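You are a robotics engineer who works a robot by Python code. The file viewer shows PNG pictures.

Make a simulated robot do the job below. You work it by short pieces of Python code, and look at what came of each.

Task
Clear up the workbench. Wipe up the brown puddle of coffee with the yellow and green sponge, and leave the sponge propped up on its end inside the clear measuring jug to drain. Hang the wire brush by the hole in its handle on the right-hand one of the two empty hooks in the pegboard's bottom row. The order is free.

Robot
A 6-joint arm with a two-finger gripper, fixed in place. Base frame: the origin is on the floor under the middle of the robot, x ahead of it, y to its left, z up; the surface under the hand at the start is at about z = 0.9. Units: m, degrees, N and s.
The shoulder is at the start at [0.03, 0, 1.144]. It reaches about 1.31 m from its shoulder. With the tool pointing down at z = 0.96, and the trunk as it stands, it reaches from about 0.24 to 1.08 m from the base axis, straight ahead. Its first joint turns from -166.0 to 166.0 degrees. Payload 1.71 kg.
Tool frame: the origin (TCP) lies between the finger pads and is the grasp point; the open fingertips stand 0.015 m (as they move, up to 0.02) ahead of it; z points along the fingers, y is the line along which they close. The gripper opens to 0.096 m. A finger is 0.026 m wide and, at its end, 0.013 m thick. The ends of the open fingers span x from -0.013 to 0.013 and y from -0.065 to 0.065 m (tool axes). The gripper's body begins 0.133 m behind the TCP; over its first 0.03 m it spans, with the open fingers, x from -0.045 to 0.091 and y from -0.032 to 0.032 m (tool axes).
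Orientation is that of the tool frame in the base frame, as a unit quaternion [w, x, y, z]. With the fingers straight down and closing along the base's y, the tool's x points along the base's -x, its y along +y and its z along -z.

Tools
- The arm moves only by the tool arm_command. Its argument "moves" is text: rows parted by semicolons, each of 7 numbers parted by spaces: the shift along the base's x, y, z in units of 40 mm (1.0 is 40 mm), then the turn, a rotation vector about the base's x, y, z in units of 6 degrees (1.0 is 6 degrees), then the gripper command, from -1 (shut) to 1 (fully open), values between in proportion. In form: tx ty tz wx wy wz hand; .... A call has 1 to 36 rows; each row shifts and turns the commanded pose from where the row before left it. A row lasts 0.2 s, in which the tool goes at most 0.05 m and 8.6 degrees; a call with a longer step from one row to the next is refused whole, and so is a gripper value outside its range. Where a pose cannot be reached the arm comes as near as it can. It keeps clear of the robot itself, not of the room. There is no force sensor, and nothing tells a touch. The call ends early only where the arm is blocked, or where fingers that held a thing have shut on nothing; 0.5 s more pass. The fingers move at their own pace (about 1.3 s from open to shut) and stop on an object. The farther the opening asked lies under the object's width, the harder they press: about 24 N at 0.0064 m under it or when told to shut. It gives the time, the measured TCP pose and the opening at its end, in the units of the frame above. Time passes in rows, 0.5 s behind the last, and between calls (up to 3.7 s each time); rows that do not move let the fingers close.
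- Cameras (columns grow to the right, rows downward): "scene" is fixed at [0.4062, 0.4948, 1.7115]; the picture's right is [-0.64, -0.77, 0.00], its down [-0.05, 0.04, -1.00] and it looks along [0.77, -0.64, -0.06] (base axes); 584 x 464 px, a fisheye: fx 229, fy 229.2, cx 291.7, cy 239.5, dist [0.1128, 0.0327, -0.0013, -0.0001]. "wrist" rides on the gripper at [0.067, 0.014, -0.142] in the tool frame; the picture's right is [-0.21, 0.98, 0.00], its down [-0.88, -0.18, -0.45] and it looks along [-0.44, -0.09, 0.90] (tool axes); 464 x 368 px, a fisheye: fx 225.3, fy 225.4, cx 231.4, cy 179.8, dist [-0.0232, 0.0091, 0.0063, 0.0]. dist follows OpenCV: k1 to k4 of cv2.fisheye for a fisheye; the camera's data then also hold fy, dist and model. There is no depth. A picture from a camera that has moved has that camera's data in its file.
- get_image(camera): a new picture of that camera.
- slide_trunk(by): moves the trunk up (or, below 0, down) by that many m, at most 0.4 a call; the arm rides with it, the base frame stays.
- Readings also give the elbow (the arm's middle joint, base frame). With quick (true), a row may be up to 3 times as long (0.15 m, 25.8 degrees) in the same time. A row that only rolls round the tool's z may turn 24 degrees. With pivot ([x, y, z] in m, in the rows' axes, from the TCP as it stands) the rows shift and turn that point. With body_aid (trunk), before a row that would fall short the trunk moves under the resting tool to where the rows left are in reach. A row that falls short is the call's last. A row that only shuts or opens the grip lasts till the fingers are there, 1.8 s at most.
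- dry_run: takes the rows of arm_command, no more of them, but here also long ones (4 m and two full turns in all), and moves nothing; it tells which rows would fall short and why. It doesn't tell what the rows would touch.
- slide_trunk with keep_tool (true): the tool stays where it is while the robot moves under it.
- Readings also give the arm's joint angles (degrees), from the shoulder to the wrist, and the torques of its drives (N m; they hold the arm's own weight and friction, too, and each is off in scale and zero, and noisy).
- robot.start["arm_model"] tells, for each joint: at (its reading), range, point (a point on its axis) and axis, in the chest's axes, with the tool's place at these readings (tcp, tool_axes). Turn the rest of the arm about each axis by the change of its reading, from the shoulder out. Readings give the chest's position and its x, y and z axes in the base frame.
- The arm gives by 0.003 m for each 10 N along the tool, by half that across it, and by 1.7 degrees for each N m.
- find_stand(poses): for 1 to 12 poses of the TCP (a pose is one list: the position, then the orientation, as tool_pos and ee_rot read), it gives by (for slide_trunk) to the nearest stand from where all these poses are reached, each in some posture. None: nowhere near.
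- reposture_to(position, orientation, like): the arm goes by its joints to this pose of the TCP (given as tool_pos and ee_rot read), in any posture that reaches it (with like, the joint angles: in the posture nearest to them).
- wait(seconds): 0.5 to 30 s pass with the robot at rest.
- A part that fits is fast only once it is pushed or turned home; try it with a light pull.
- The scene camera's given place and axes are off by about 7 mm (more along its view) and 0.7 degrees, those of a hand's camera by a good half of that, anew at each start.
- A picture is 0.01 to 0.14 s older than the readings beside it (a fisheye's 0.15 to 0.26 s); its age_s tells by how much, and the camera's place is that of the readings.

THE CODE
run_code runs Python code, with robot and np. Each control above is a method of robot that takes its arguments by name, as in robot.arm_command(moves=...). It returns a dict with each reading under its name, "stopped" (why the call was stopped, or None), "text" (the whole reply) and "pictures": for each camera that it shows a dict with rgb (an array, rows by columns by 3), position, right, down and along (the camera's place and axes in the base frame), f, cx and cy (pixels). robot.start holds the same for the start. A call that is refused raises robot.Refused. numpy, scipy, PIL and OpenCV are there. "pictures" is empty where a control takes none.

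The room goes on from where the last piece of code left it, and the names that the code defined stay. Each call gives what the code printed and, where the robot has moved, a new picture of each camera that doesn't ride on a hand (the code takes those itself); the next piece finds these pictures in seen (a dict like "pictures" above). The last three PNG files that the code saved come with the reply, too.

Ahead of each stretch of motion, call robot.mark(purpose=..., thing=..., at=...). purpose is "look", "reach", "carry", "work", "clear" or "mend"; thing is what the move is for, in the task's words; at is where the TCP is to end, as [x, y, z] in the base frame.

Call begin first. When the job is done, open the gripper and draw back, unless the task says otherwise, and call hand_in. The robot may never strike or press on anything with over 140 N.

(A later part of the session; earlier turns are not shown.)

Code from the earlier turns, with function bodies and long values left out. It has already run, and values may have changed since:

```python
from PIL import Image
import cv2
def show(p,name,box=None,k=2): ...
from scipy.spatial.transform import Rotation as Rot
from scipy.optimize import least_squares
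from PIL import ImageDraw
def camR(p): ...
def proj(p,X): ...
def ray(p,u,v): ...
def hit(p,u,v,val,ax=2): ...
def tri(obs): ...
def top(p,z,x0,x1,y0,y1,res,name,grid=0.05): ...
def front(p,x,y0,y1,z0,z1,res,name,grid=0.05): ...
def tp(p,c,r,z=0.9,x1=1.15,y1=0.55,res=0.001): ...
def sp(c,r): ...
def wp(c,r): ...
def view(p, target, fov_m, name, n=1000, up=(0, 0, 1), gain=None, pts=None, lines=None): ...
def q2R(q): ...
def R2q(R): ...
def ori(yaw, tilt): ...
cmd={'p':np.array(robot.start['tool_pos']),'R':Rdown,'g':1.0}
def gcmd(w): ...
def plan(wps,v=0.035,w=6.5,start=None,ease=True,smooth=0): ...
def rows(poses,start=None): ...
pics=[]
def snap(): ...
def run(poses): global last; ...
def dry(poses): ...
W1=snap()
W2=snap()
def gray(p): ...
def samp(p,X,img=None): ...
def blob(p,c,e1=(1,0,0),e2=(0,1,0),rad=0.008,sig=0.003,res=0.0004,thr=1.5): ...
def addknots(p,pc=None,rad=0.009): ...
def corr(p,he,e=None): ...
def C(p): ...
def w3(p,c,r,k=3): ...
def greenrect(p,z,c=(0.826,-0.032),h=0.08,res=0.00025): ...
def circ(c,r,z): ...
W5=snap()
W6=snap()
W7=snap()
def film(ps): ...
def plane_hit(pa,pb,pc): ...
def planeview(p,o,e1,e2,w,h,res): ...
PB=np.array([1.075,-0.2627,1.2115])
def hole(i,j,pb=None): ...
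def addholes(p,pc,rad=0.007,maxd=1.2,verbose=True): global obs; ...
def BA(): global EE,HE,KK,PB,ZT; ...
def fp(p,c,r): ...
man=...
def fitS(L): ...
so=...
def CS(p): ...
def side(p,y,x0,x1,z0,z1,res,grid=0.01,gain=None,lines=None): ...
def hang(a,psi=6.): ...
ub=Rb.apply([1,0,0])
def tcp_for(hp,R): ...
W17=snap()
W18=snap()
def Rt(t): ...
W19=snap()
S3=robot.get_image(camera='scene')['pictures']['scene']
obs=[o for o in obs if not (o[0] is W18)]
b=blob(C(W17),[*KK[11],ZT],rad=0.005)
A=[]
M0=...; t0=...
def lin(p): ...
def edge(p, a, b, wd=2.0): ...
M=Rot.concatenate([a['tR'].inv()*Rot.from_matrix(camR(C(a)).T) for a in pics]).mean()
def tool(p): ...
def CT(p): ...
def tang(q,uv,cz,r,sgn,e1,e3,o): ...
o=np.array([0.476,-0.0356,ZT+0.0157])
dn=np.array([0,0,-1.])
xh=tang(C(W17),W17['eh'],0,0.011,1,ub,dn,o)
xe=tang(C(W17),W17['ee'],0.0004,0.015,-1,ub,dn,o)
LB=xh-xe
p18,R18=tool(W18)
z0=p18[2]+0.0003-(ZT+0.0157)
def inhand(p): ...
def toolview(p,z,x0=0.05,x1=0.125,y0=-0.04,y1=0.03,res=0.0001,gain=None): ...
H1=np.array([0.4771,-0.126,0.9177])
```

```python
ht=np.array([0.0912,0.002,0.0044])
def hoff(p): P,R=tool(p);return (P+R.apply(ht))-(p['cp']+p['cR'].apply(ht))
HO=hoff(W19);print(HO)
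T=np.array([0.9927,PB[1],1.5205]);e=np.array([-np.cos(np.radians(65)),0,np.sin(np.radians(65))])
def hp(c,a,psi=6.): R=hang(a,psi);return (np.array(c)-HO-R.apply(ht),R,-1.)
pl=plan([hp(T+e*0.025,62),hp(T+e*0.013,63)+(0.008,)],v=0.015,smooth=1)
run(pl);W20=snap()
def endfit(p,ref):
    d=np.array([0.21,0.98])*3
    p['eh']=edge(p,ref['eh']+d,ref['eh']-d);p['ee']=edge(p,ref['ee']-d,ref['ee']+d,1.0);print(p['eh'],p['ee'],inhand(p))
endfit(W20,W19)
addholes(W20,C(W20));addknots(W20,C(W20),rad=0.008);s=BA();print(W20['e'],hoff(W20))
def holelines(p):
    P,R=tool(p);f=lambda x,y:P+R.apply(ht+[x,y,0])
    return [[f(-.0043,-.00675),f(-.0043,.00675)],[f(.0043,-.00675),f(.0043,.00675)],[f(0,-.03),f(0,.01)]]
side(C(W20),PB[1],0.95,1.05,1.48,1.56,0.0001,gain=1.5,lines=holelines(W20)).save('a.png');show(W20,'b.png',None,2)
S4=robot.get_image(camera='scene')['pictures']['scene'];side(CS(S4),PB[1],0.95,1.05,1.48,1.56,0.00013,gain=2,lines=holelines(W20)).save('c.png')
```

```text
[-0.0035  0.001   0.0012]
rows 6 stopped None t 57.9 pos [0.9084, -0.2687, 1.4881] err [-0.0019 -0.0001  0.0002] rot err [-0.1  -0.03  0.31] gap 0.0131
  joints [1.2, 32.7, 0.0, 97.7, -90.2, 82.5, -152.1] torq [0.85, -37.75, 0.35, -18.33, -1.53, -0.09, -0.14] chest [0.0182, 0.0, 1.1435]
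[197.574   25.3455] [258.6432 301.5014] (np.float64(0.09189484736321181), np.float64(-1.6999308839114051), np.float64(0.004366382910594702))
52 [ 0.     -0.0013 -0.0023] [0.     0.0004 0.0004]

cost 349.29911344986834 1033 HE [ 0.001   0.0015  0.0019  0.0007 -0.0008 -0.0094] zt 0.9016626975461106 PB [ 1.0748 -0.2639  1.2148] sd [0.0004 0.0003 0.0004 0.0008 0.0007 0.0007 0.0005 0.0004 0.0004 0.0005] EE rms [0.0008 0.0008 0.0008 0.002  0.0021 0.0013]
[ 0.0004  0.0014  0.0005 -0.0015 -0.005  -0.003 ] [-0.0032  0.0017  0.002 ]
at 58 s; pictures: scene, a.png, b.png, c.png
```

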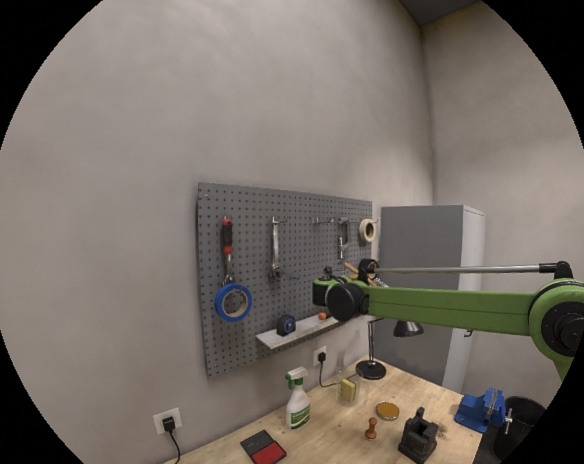

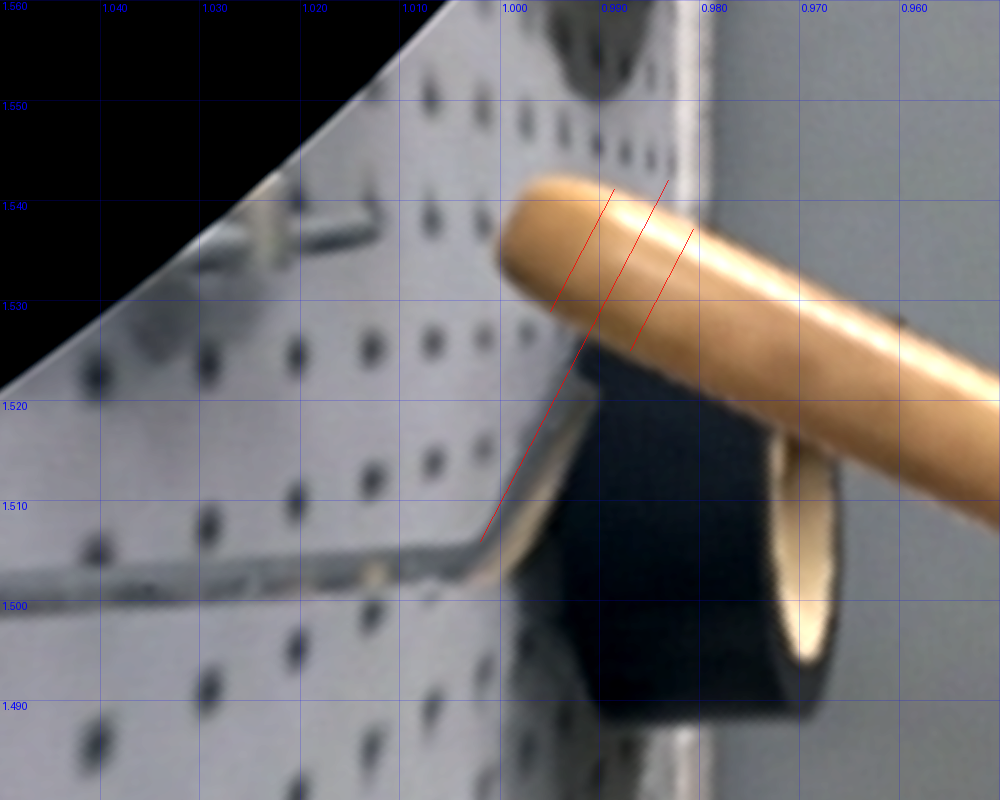

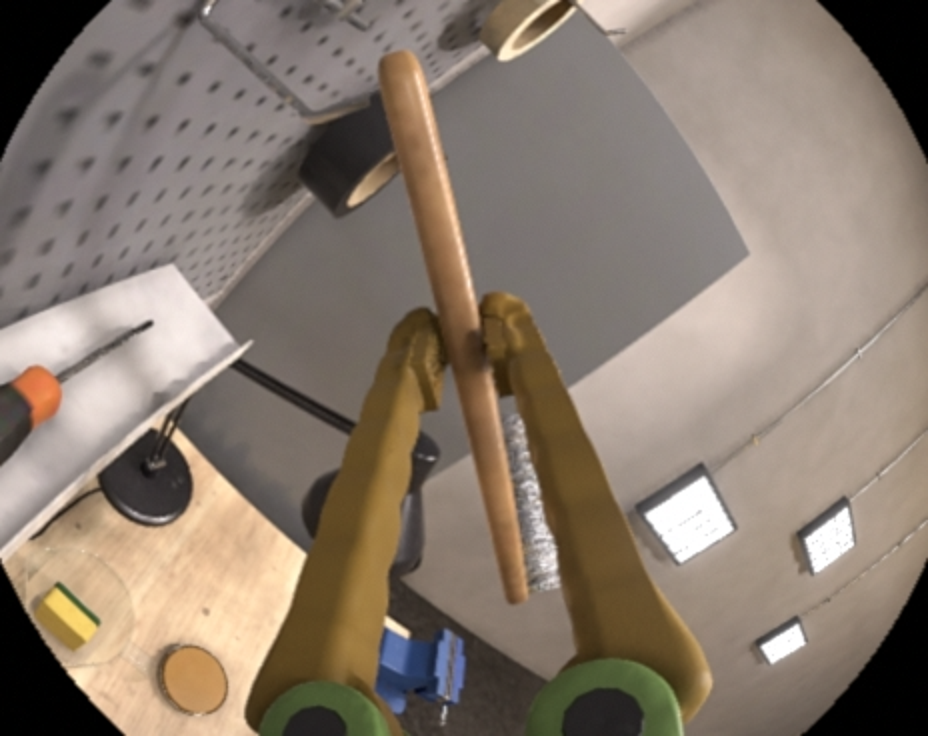

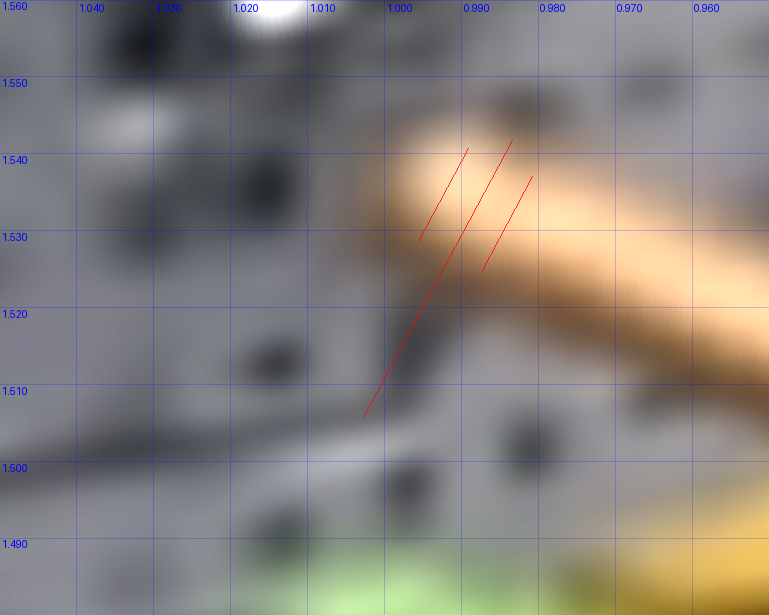

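```python
SE=fitS([(hole(*o[1][1:]),o[2]) for o in so]+[([*KK[k],ZT],m[1]) for k,m in zip((7,6,9,8),man[4:])])
def endpts(p,dz=0):
    P,R=tool(p);L=[]
    for ph in np.linspace(-np.pi/2,np.pi/2,25):
        for be in np.linspace(0,2*np.pi,32):
            c,s_=np.cos(be),np.sin(be)
            if c<0: continue
            r=0.0118*abs(c)**0.6;y=0.0068*np.sign(s_)*abs(s_)**0.6
            L.append([r*np.cos(ph),y,r*np.sin(ph)+dz]);L.append([-0.04,y,r*np.sin(ph)+0.001+dz])
    return P+R.apply(ht+np.array(L))
def sil(p,Sp,dz=0):
    X=endpts(p,dz);uv=proj(CS(Sp),X).astype(np.float32);h=cv2.convexHull(uv,returnPoints=False)[:,0];return X[np.r_[h,h[0]]]
Sa=dict(S4);Sa['rgb']=np.mean([robot.get_image(camera='scene')['pictures']['scene']['rgb'] for i in range(4)],0)
hook=np.array([[1.07,PB[1],1.4995],[1.0008,PB[1],1.504],[0.9917,PB[1],1.5222]])
ims=[]
for p,Sp,x0,z0_ in ((W20,Sa,0.96,1.50),(W19,S3,0.94,1.52)):
    ch=dict(Sp);r=np.asarray(Sp['rgb'],float);c=np.clip((r[...,0]-r[...,2])*3,0,255);ch['rgb']=np.dstack([c,c,c])
    ims.append(np.hstack([side(CS(q),PB[1],x0,x0+0.06,z0_,z0_+0.055,0.0001,lines=[sil(p,Sp),hook]).resize((600,550)) for q in (Sp,ch)]))
Image.fromarray(np.vstack(ims)).save('a.png')
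Image.fromarray(np.hstack([side(C(p),PB[1],0.95,1.02,1.49,1.58,0.0001,lines=[hook],gain=1.5) for p in (W19,W20)])).save('b.png')
```

```text
[-0.0024  0.0068  0.0098  0.0149  0.0142  0.0045] 93.43262407677307 459
at 58 s; pictures: a.png, b.png
```

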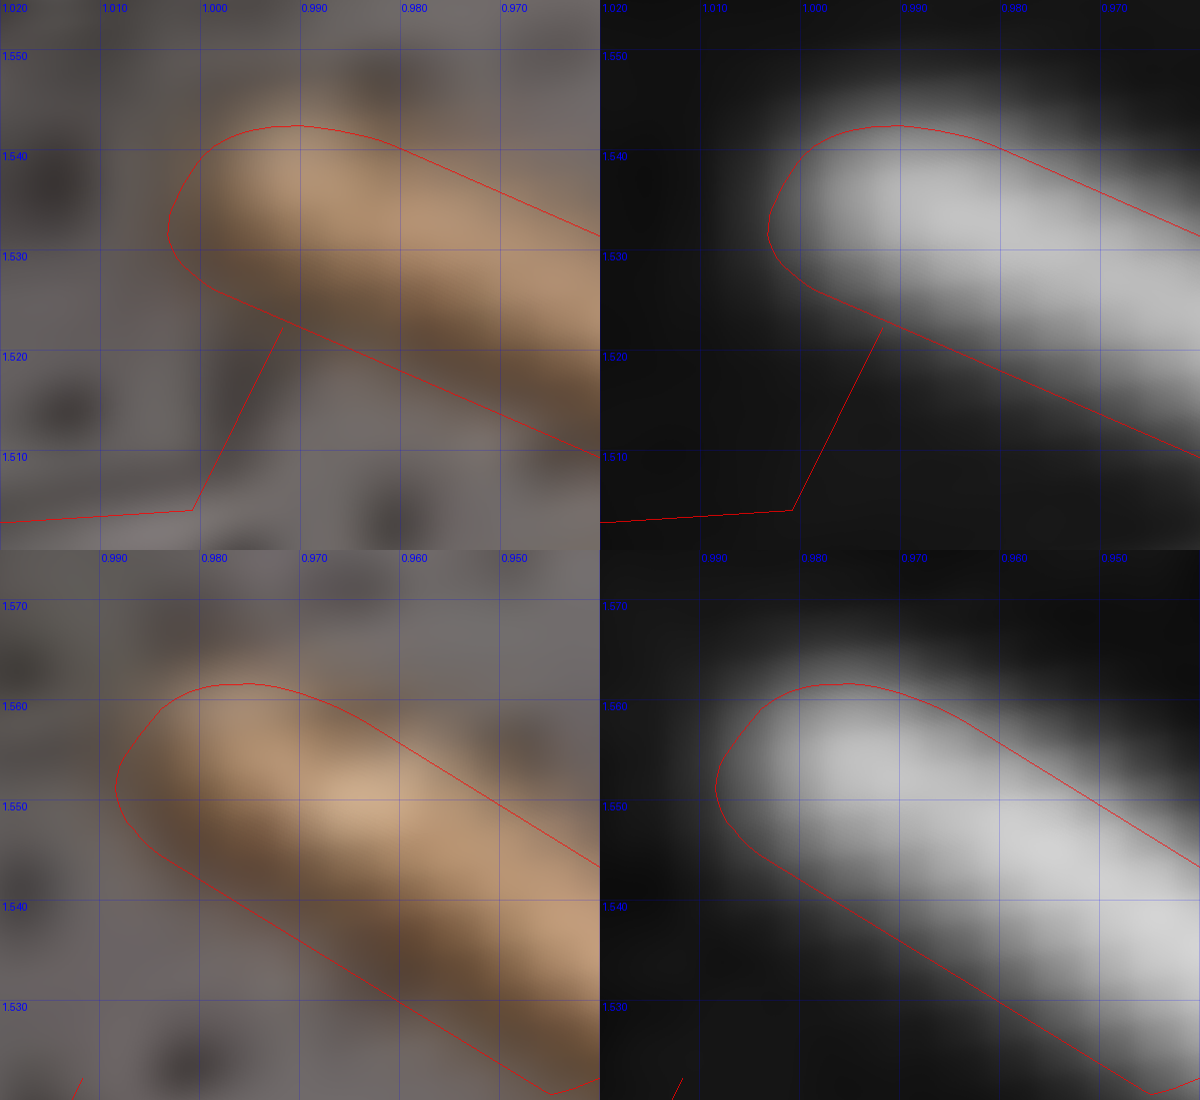

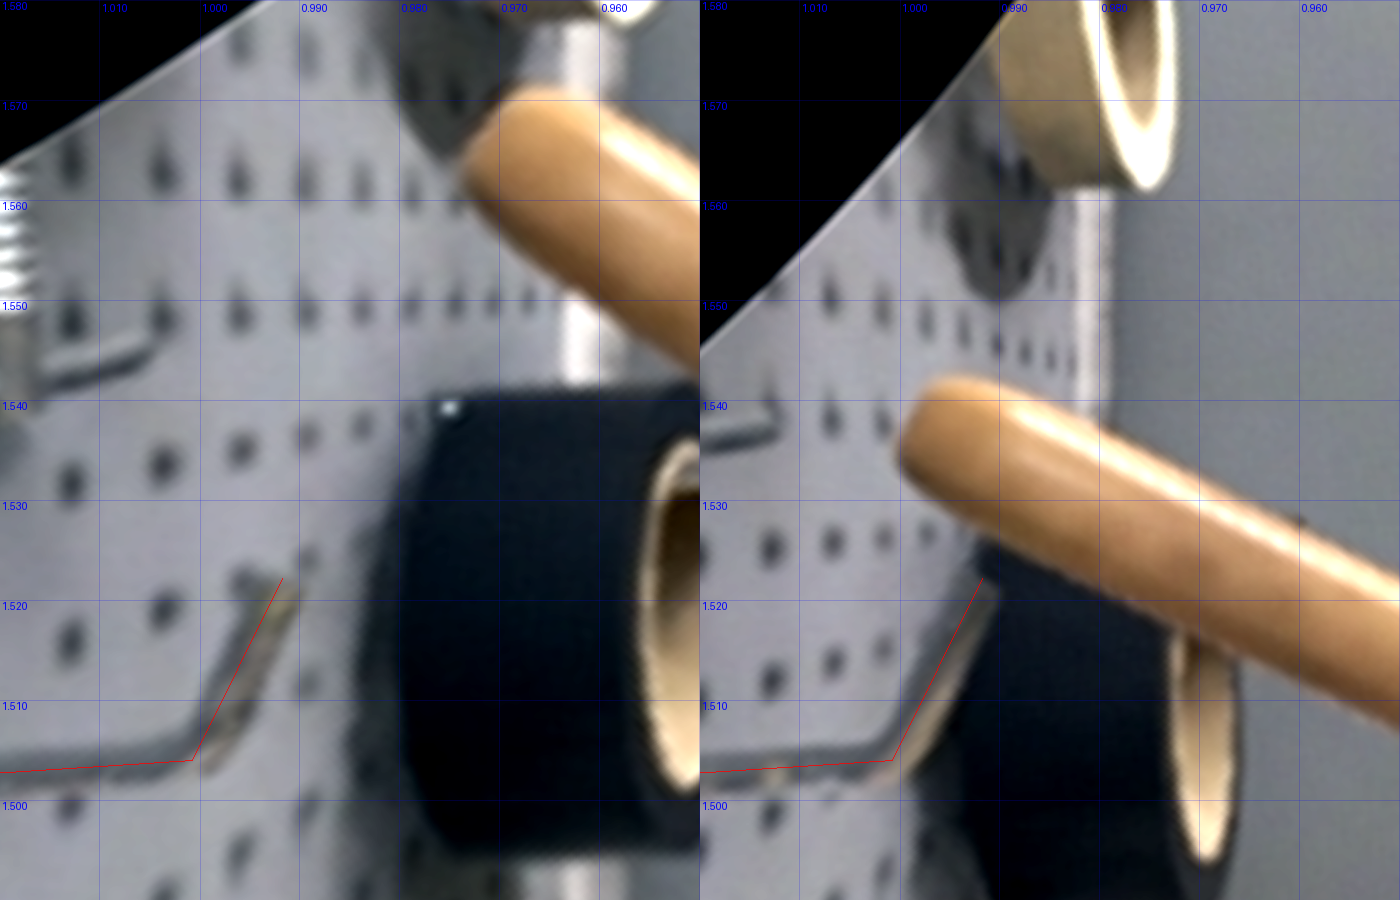

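```python
HO=hoff(W20);T=hook[2].copy();B=hook[1].copy();e=(T-B)/np.linalg.norm(T-B)
run([hp(T+e*0.0105,63),hp(T+e*0.008,63),hp(T+e*0.006,63),hp(T+e*0.004,63),hp(T+e*0.002,62.5),hp(T+e*0.0005,62)]);W21=snap()
def loc(p):
    addholes(p,C(p));oh=[o for o in obs if o[0] is p and o[1][0]=='h']
    X=np.array([hole(*o[1][1:]) for o in oh]);uv=np.array([o[2] for o in oh])
    p['e']=least_squares(lambda e:np.r_[(proj(corr(p,HE,e),X)-uv).ravel()/0.2,e[:3]/0.0009,e[3:]/0.003],np.zeros(6),loss='soft_l1',f_scale=2,x_scale=0.001).x
    P,R=tool(p);print('e',p['e'],'hoff',hoff(p),'hole',P+R.apply(ht))
def check(p):
    loc(p);endfit(p,W20)
    side(C(p),PB[1],0.96,1.05,1.47,1.55,0.0001,gain=1.5,lines=holelines(p)+[hook]).save('a.png');show(p,'b.png',None,2)
check(W21)
```

```text
rows 6 stopped None t 59.4 pos [0.9122, -0.2684, 1.4774] err [-0.0029  0.0011  0.0013] rot err [-0.07  0.2   0.26] gap 0.0131
  joints [1.2, 33.5, 0.0, 98.6, -90.2, 82.5, -151.3] torq [0.61, -38.16, 0.4, -18.61, -1.49, -0.02, -0.2] chest [0.0184, 0.0, 1.1434]
50 [ 0.      0.0019 -0.0002] [0.     0.0011 0.0007]
e [-0.0007  0.0016  0.0003  0.0006 -0.0039 -0.0034] hoff [-0.004   0.0019  0.003 ] hole [ 0.9907 -0.2637  1.5237]
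[197.609   25.5086] [258.654  301.5518] (np.float64(0.09178112739975804), np.float64(-1.698108662639385), np.float64(0.00437267411941734))
at 59 s; pictures: scene, a.png, b.png
```

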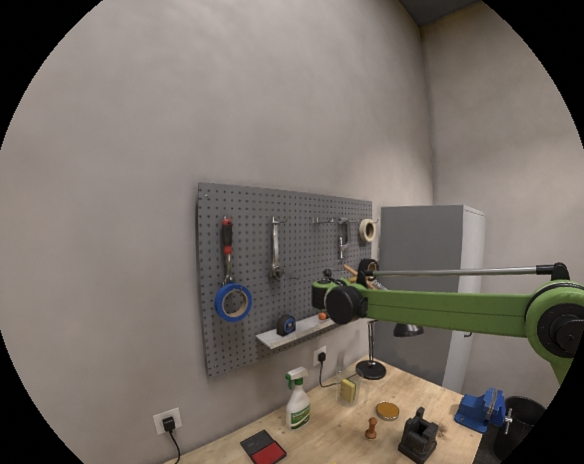

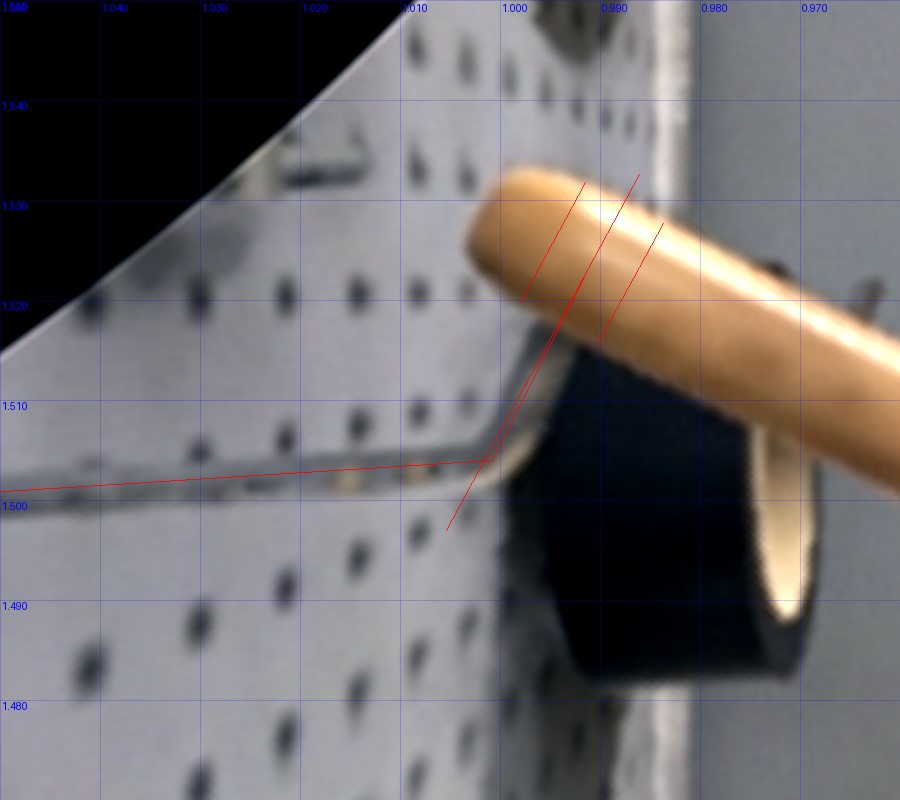

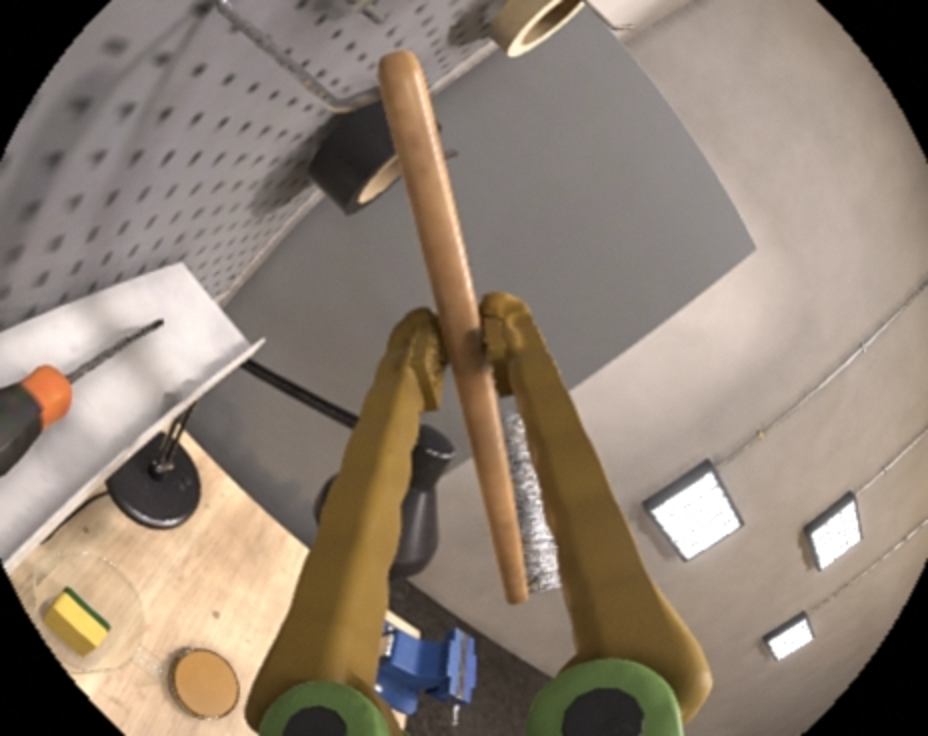

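```python
print('lip',tri([w3(W19,376,504),w3(W20,251,341,2),w3(W21,264,339,2),w3(W1,163,925)]))
es=(hook[0]-B)/np.linalg.norm(hook[0]-B);a0=np.degrees(np.arctan2(e[2],-e[0]));a1=np.degrees(np.arctan2(-es[2],es[0]));print(a0,a1)
def bend(a,t=0.0135):
    al=np.radians(a0-a);be=np.radians(a-a1);g=np.sin(al+be)
    lf=t*np.sin(be)/g;lb=t*np.sin(al)/g
    c=B+0.5*(lf*e+lb*es);sag=lf*np.sin(al)
    u=np.array([np.sin(np.radians(a)),0,np.cos(np.radians(a))])
    return c-0.42*sag*u
HO=0.5*(hoff(W20)+hoff(W21))
pl=[hp(T-e*0.003,62),hp(T-e*0.007,61),hp(T-e*0.011,60)]+[hp(bend(a),a) for a in (57,52,47,42,38,35)]
run(pl);W22=snap();check(W22);print(bend(35))
```

```text
lip (array([ 0.9779, -0.4197,  1.3219]), [array([-0.1,  0.4]), array([ 0.1, -0.2]), array([-0.5,  0.2]), array([-0.4,  0.2])])
63.43494882292229 3.720642950515182
rows 9 stopped None t 61.4 pos [0.9525, -0.2639, 1.4297] err [-0.002   0.0027  0.002 ] rot err [-0.24  0.01 -0.09] gap 0.0136
  joints [0.9, 40.0, 0.0, 100.5, -90.4, 83.3, -124.1] torq [1.88, -40.28, 0.38, -15.05, 0.42, 0.42, -0.35] chest [0.0183, 0.0003, 1.1435]
8 [0.     0.0038 0.0012] [0.     0.0011 0.0009]
e [-0.004  -0.0006  0.0002 -0.0051 -0.0025  0.0129] hoff [-0.0043  0.0016  0.0019] hole [ 1.001  -0.2641  1.5055]
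[197.5332  25.155 ] [258.5108 300.8839] (np.float64(0.09190830844072881), np.float64(-2.027278057166833), np.float64(0.003841163589425244))
[ 1.0018 -0.2639  1.5061]
at 61 s; pictures: scene, a.png, b.png
```

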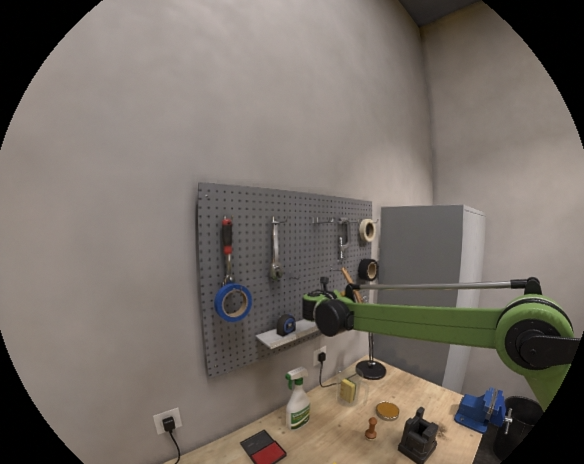

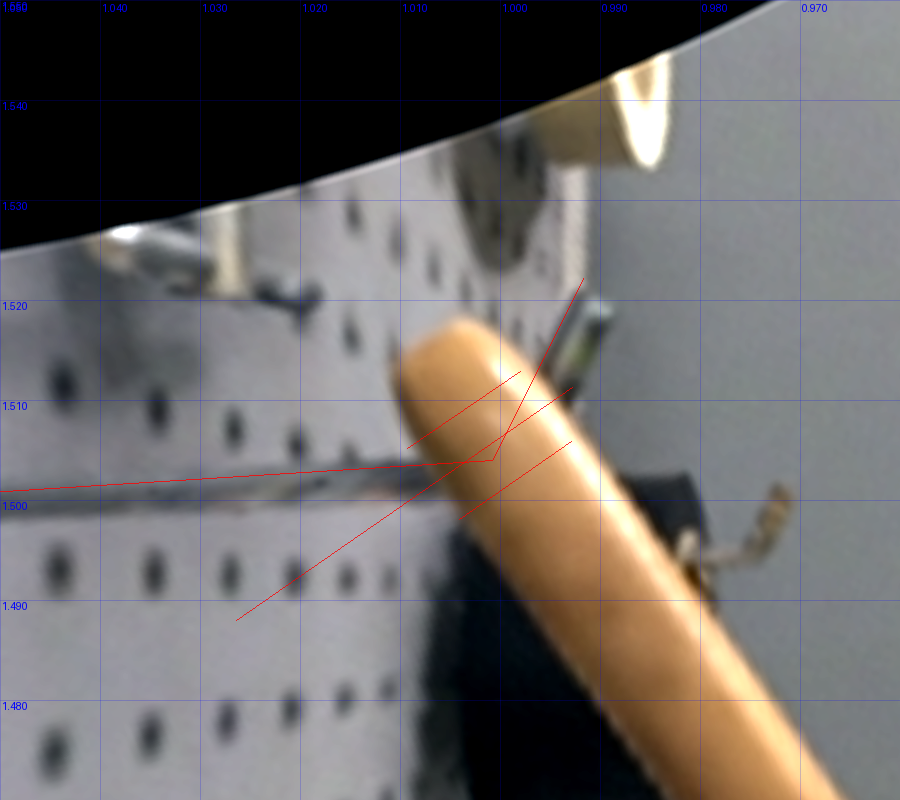

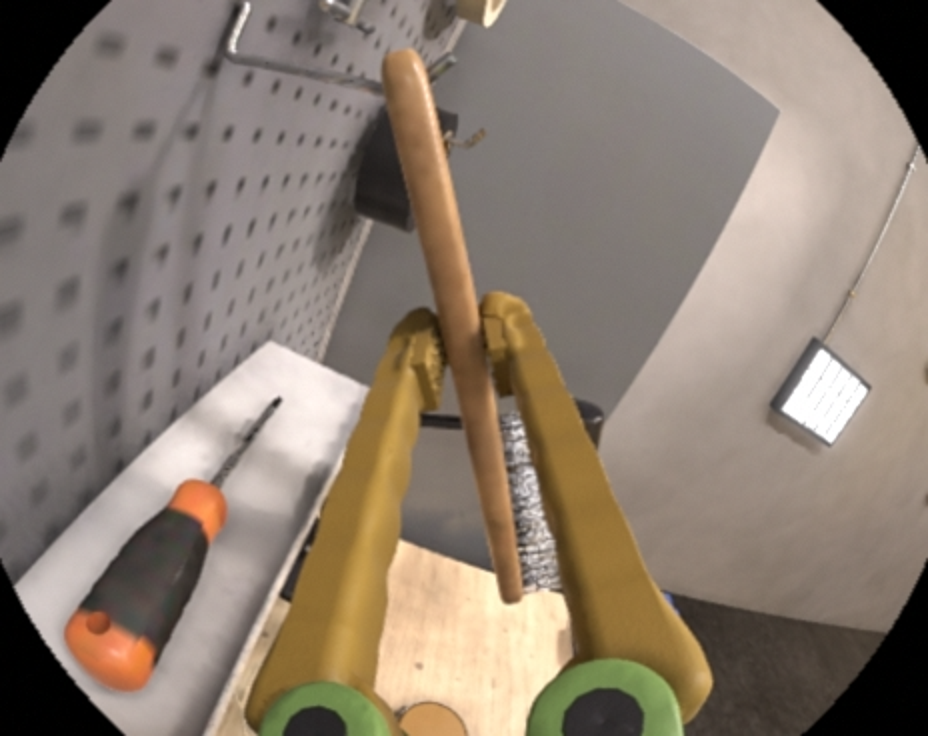

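```python
def loc(p):
    global obs
    R=p['cR']*M;pos=p['cp']+np.array([-0.003,0.0016,0.002])+p['cR'].apply(t0)
    q=dict(p);q['position']=pos;q['right'],q['down'],q['along']=R.as_matrix().T
    g=gray(p);d=cv2.GaussianBlur(g,(0,0),4)-cv2.GaussianBlur(g,(0,0),1.6)
    for it in range(2):
        X=[];U=[]
        for i in range(-6,4):
            for j in range(5,14):
                u,v=proj(q,hole(i,j))
                if not(12<u<450 and 12<v<356) or np.hypot(u-231,v-180)>235: continue
                if j>=11 and i<=0: continue
                b=blob(q,hole(i,j),(0,1,0),(0,0,1),rad=0.009,sig=0.003,res=0.0005,thr=4)
                if b and b[3]<0.09: X.append(hole(i,j));U.append(b[1])
        X=np.array(X);U=np.array(U)
        s=least_squares(lambda e:np.r_[(proj(corr(p,HE,e),X)-U).ravel()/0.25,e[:3]/0.0009,e[3:]/0.003],np.zeros(6),loss='soft_l1',f_scale=2,x_scale=0.001)
        p['e']=s.x;q=C(p)
    P,R=tool(p);print(len(X),s.cost,'e',p['e'],'hoff',hoff(p),'hole',P+R.apply(ht))
obs=[o for o in obs if o[0] is not W22]
loc(W21);check(W22)
```

```text
45 42.631796115613 e [-0.0006  0.0016  0.0002  0.001  -0.0041 -0.0036] hoff [-0.0039  0.0018  0.003 ] hole [ 0.9908 -0.2637  1.5236]
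56 111.21554313704823 e [-0.0021 -0.0003  0.002  -0.0027 -0.0177  0.0281] hoff [-0.0032  0.0017  0.0033] hole [ 1.0021 -0.264   1.5068]
[197.5332  25.155 ] [258.5108 300.8839] (np.float64(0.09190830844072881), np.float64(-2.027278057166833), np.float64(0.003841163589425244))
at 61 s; pictures: a.png, b.png
```

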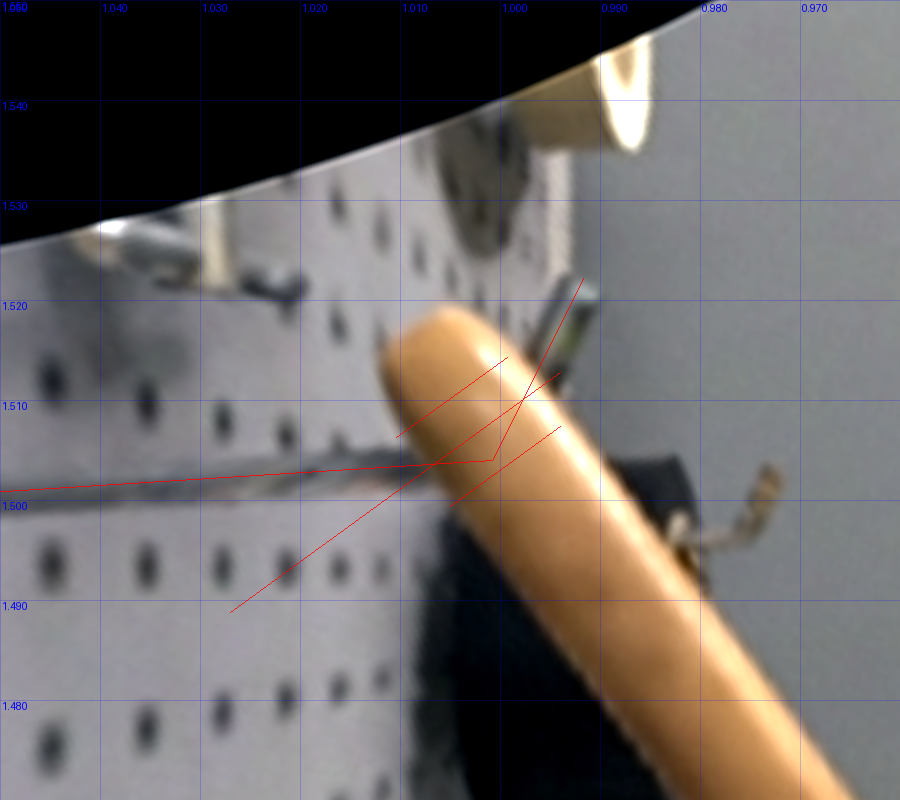

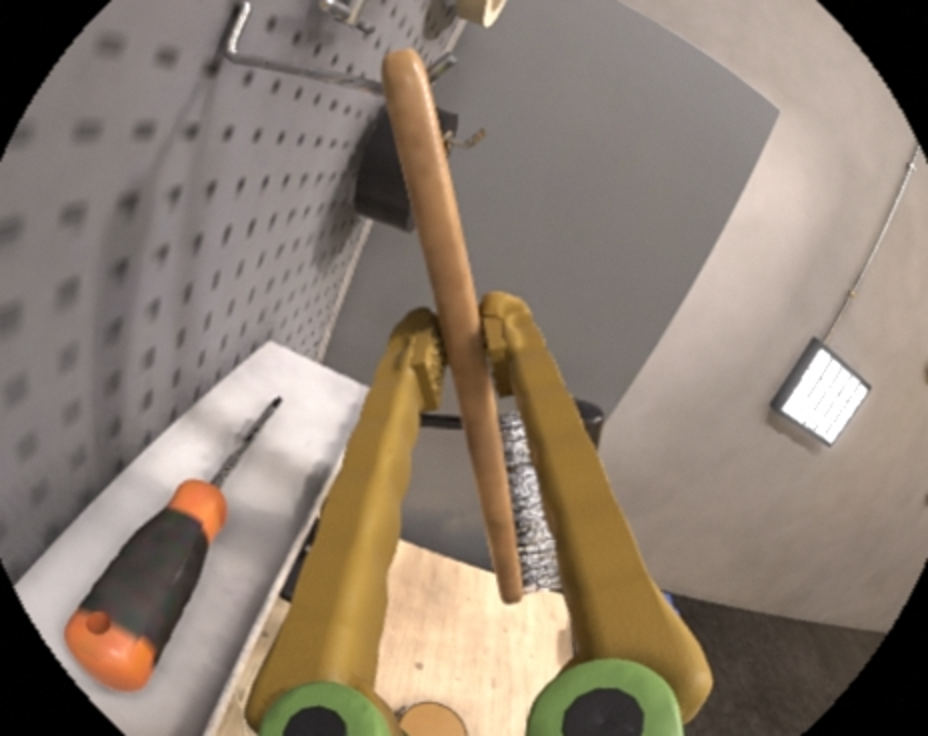

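```python
W23=snap();print(W23['position']-W22['position']);check(W23)
```

```text
[0. 0. 0.]
56 113.49559614781748 e [-0.0022 -0.0003  0.002  -0.0027 -0.0176  0.0281] hoff [-0.0032  0.0017  0.0033] hole [ 1.0021 -0.264   1.5069]
[197.5312  25.1458] [258.5056 300.8595] (np.float64(0.09191020219399046), np.float64(-2.0399179597682933), np.float64(0.0038208332491777896))
at 61 s; pictures: a.png, b.png
```

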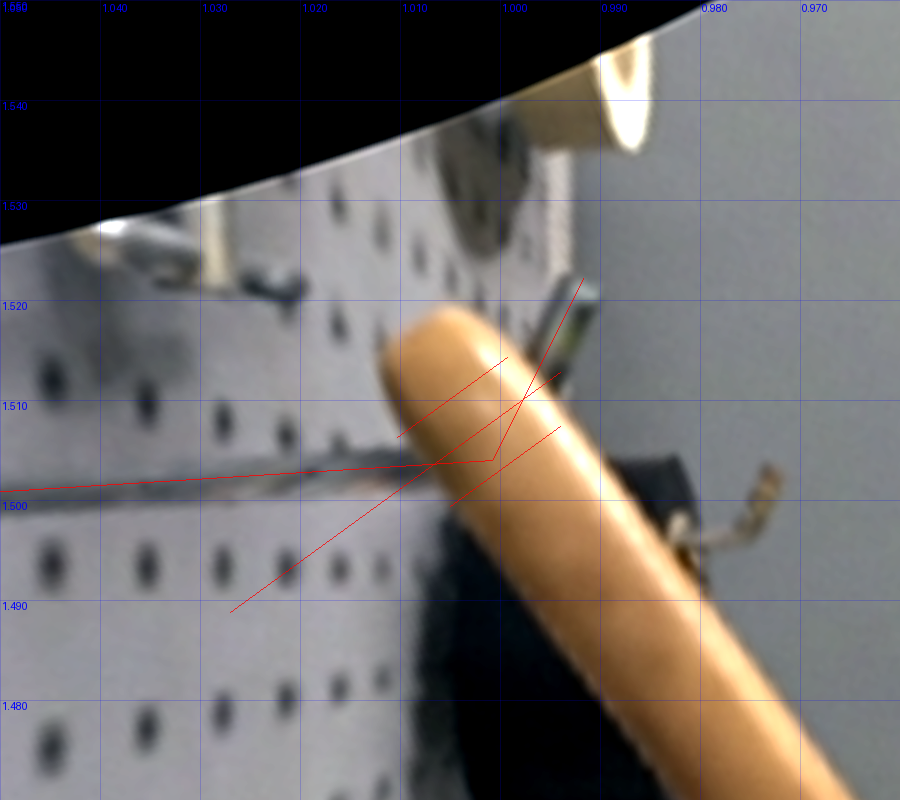

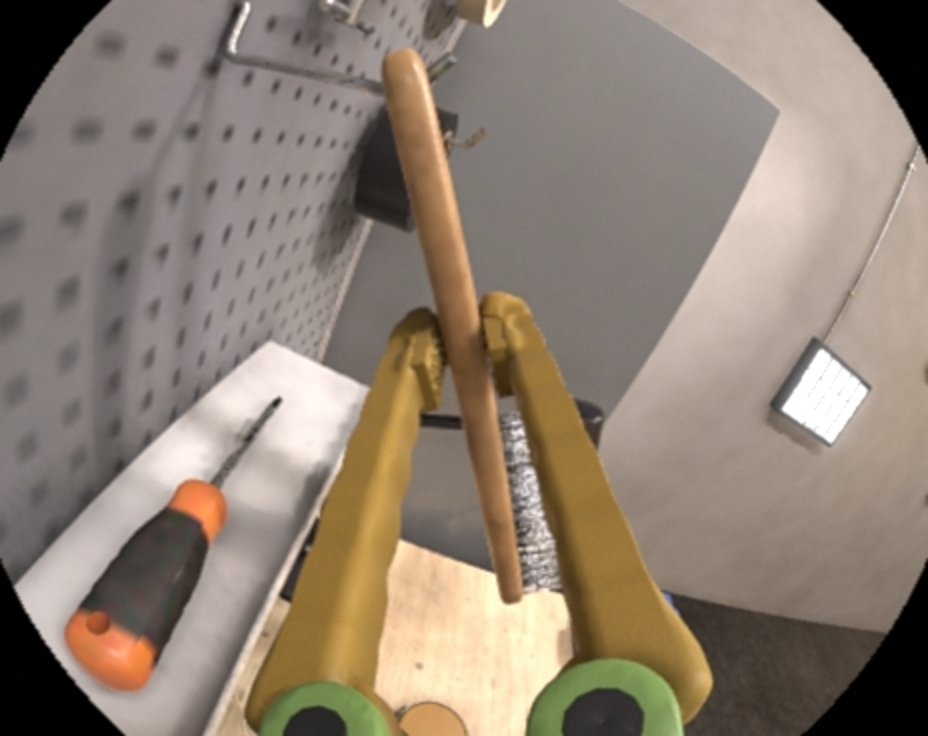

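```python
print(W22['age_s'],W23['age_s']);last=robot.wait(seconds=0.5);print(last['text']);W24=snap();check(W24)
```

```text
0.208 0.208
clock: 61.9
tool_pos: [0.9524, -0.264, 1.4298]
ee_rot: [0.612, 0.642, -0.291, 0.359]
finger_gap: 0.0136
joint angles: [0.9, 40.0, 0.0, 100.5, -90.4, 83.2, -124.2]
joint torques: [2.02, -40.02, 0.36, -15.12, 0.48, 0.53, -0.31]
elbow: [0.3509, -0.0066, 1.5272]
trunk travel left (down, up): [-0.311, 0.079]
chest position: [0.0181, 0.0002, 1.1435]
chest axes: [[0.9999, 0.0, -0.0157], [0.0, 1.0, -0.0002], [0.0157, 0.0002, 0.9999]]
58 98.08106273093479 e [-0.0004  0.0004  0.0009  0.0002 -0.0034 -0.0019] hoff [-0.0022  0.0022  0.0027] hole [ 1.0032 -0.2635  1.5063]
[197.5708  25.3306] [258.5533 301.0821] (np.float64(0.09181682652029197), np.float64(-1.9413518273025356), np.float64(0.003982014498371849))
at 62 s; pictures: scene, a.png, b.png
```

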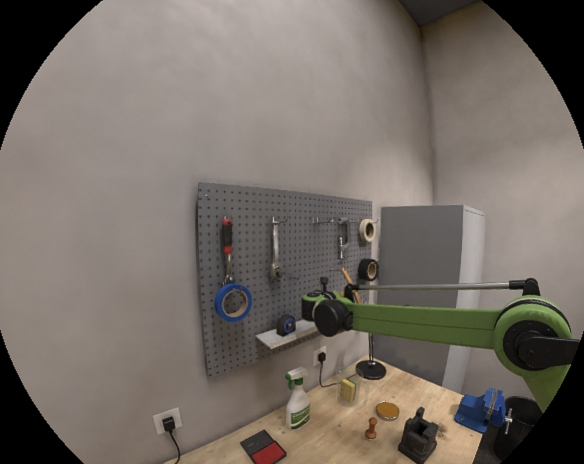

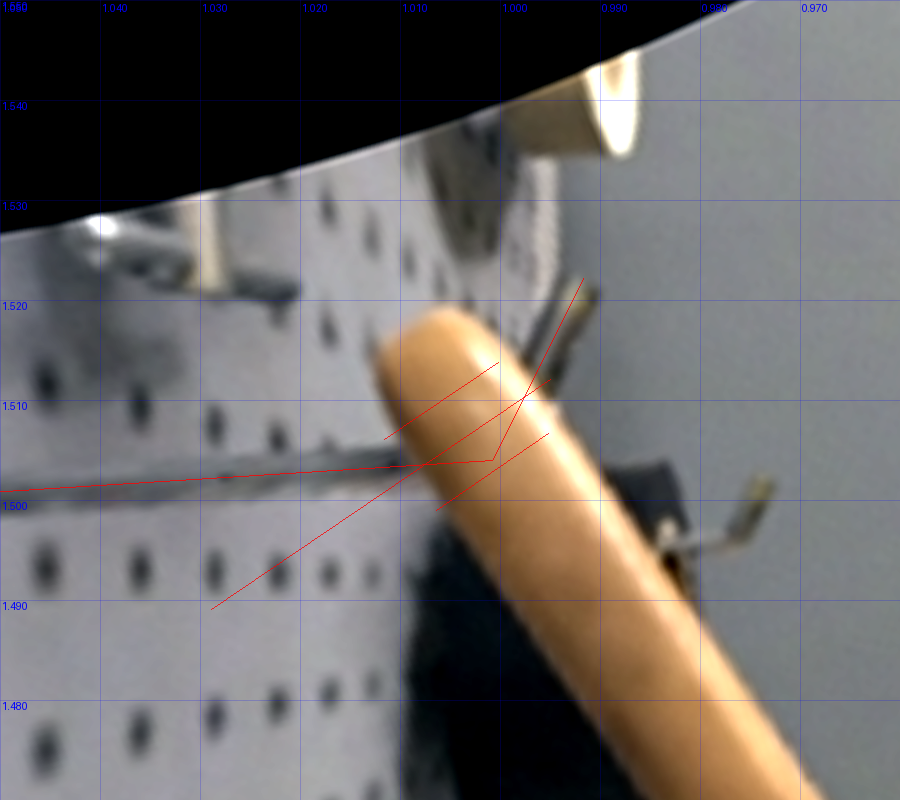

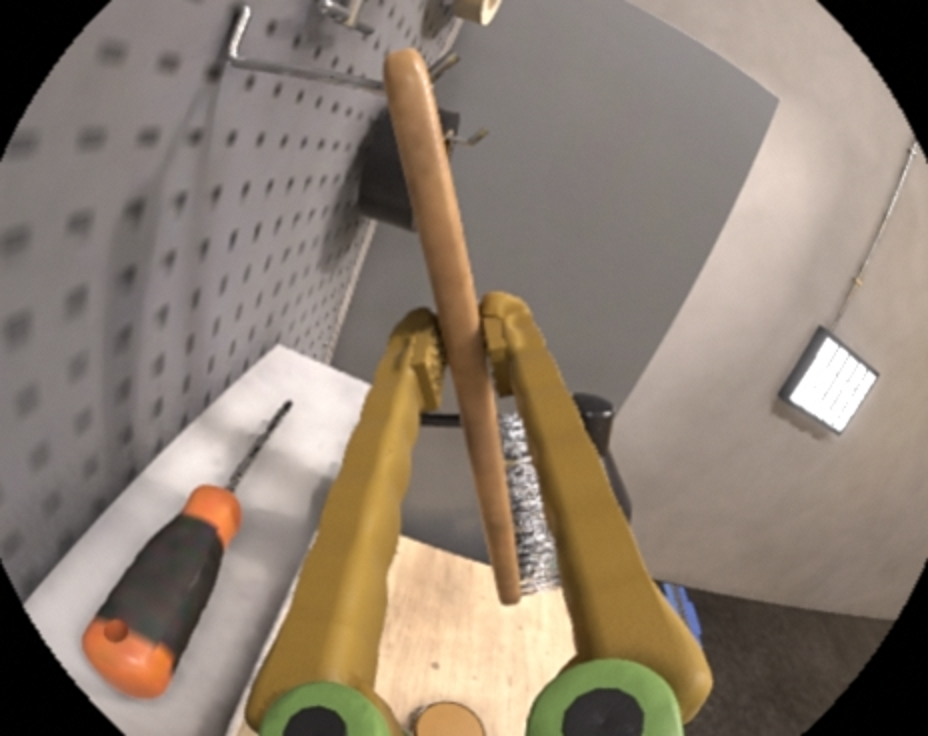

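```python
ht=np.array([0.0902,0.002,0.0041]);HO=np.array([-0.0022,0.002,0.0017])
cF=np.array([1.0095,PB[1],1.503])
pl=[hp(bend(a),a) for a in (33,29,25,21,17.5)]+[hp([1.0075,PB[1],1.5035],15),hp(cF,13.8),hp(cF,13.5)]
print([bend(a) for a in (33,25,17.5)],pl[0][0]-cmd['p'])
run(pl);W25=snap();check(W25)
```

```text
[array([ 1.0022, -0.2639,  1.5058]), array([ 1.0038, -0.2639,  1.5049]), array([ 1.0052, -0.2639,  1.5042])] [ 0.0022 -0.0002 -0.0003]
rows 8 stopped None t 63.7 pos [0.9895, -0.2628, 1.4153] err [-0.0028  0.001   0.0022] rot err [-0.09  0.58 -0.17] gap 0.0131
  joints [0.8, 45.4, 0.0, 98.1, -90.2, 83.4, -103.2] torq [-0.98, -43.45, 0.36, -18.38, -1.62, -0.33, 0.0] chest [0.0183, -0.0001, 1.1435]
64 138.4412371861265 e [ 0.0005  0.0001  0.0002  0.0014 -0.0012  0.0067] hoff [-0.0015  0.0001  0.0022] hole [ 1.0102 -0.2658  1.5035]
[197.324   24.1786] [258.8894 302.6506] (np.float64(0.09306227121301877), np.float64(-0.8215218992441646), np.float64(0.005758141569757352))
at 64 s; pictures: scene, a.png, b.png
```

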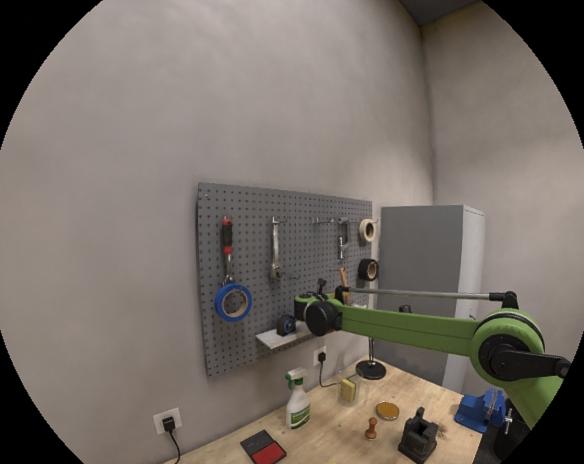

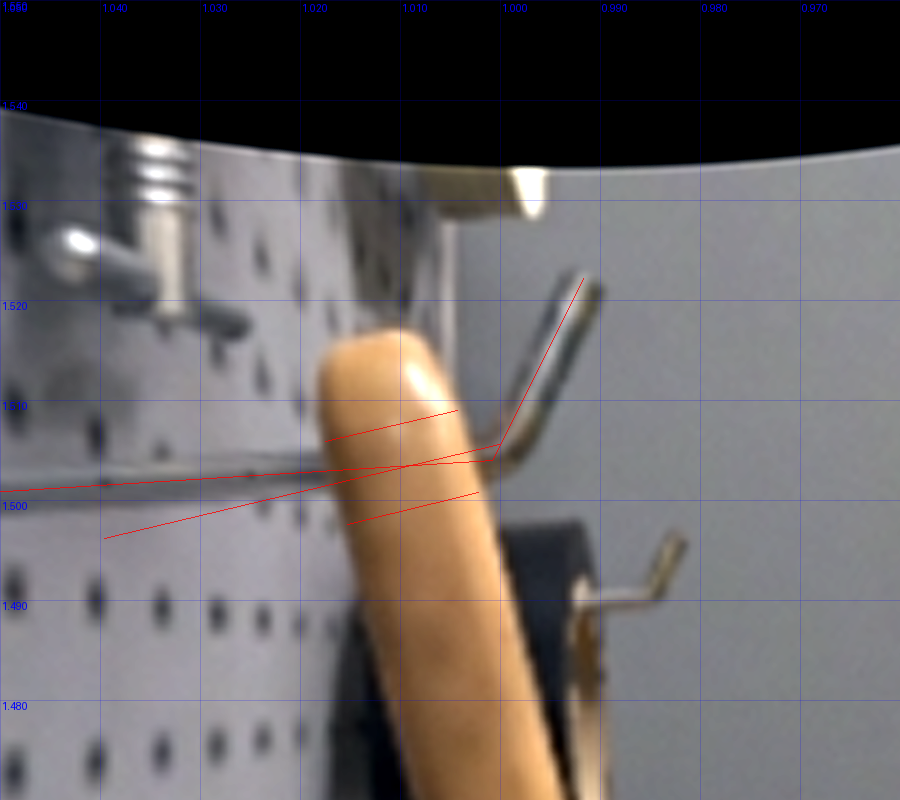

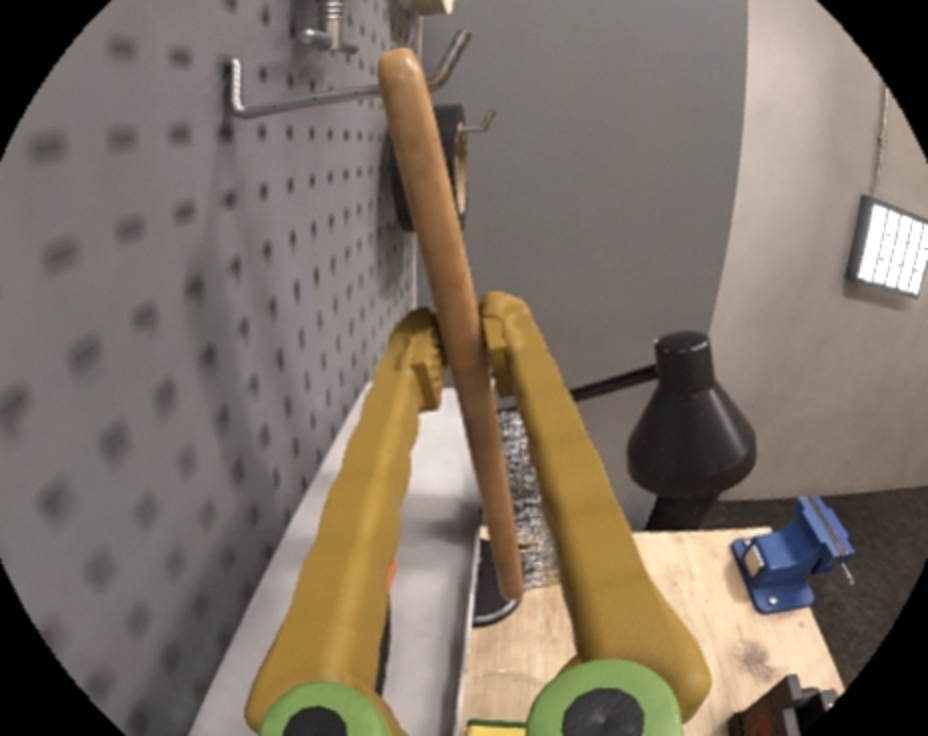

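```python
pR,RR=cmd['p'].copy(),cmd['R'];zt_=RR.apply([0,0,1]);g4=gcmd(0.05)
robot.mark(purpose='clear',thing='wire brush',at=[0.85,-0.2,1.42])
run([[pR,RR,g4]]);W26=snap();show(W26,'a.png',None,2)
```

```text
rows 1 stopped None t 64.7 pos [0.9893, -0.2626, 1.4149] err [-0.003   0.0012  0.0018] rot err [-0.   -0.16 -0.23] gap 0.05
  joints [0.8, 45.4, 0.0, 98.2, -90.1, 83.4, -102.5] torq [0.46, -43.42, 0.22, -17.93, -1.23, -0.02, -0.12] chest [0.0183, 0.0, 1.1435]
at 65 s; pictures: scene, a.png
```

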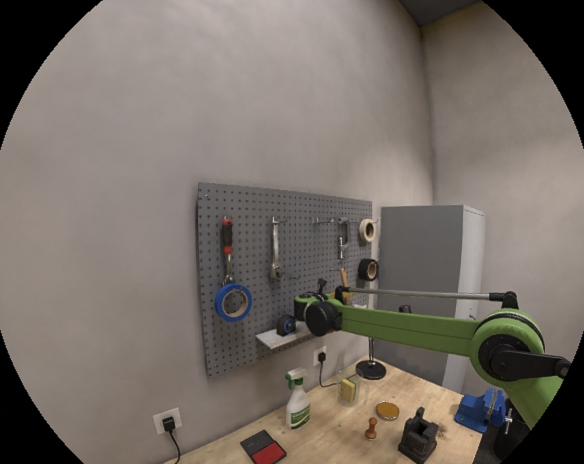

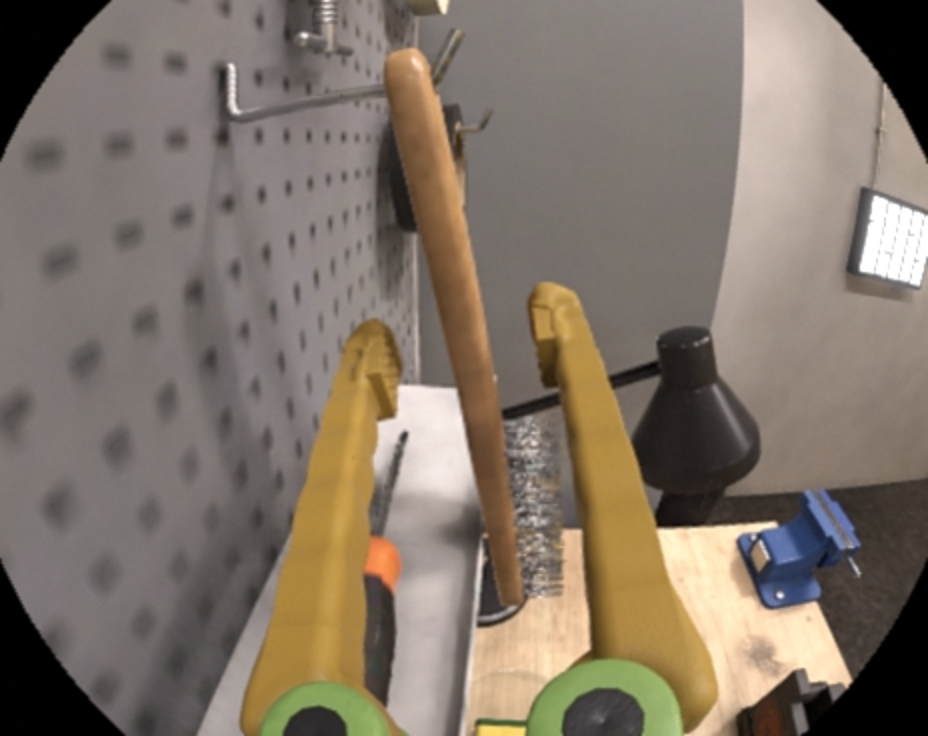

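```python
pl=plan([(pR-0.045*zt_+[-0.006,0,0.003],RR,g4,0.015),(pR-0.06*zt_+[-0.05,0,0.005],RR,gcmd(0.07)),([0.80,-0.15,1.40],hang(13.5,35),1.)],v=0.03,smooth=1)
dry(pl);run(pl);last=robot.wait(seconds=1.5);W27=snap();show(W27,'a.png',None,3)
S5=robot.get_image(camera='scene')['pictures']['scene'];show(S5,'b.png',(180,170,560,464),3.5)
view(C(W27),[0.99,-0.264,1.39],0.34,'c.png')
```

```text
every row is in reach
rows 11 stopped None t 67.4 pos [0.7969, -0.1494, 1.4014] err [-0.0031  0.0006  0.0014] rot err [-0.21  0.04  0.06] gap 0.096
  joints [-5.4, 11.4, 0.0, 118.8, -90.7, 60.4, -102.5] torq [0.56, -23.84, 0.31, -16.71, -1.02, 0.07, -0.14] chest [0.0183, -0.0001, 1.1434]
at 69 s; pictures: scene, a.png, b.png, c.png
```

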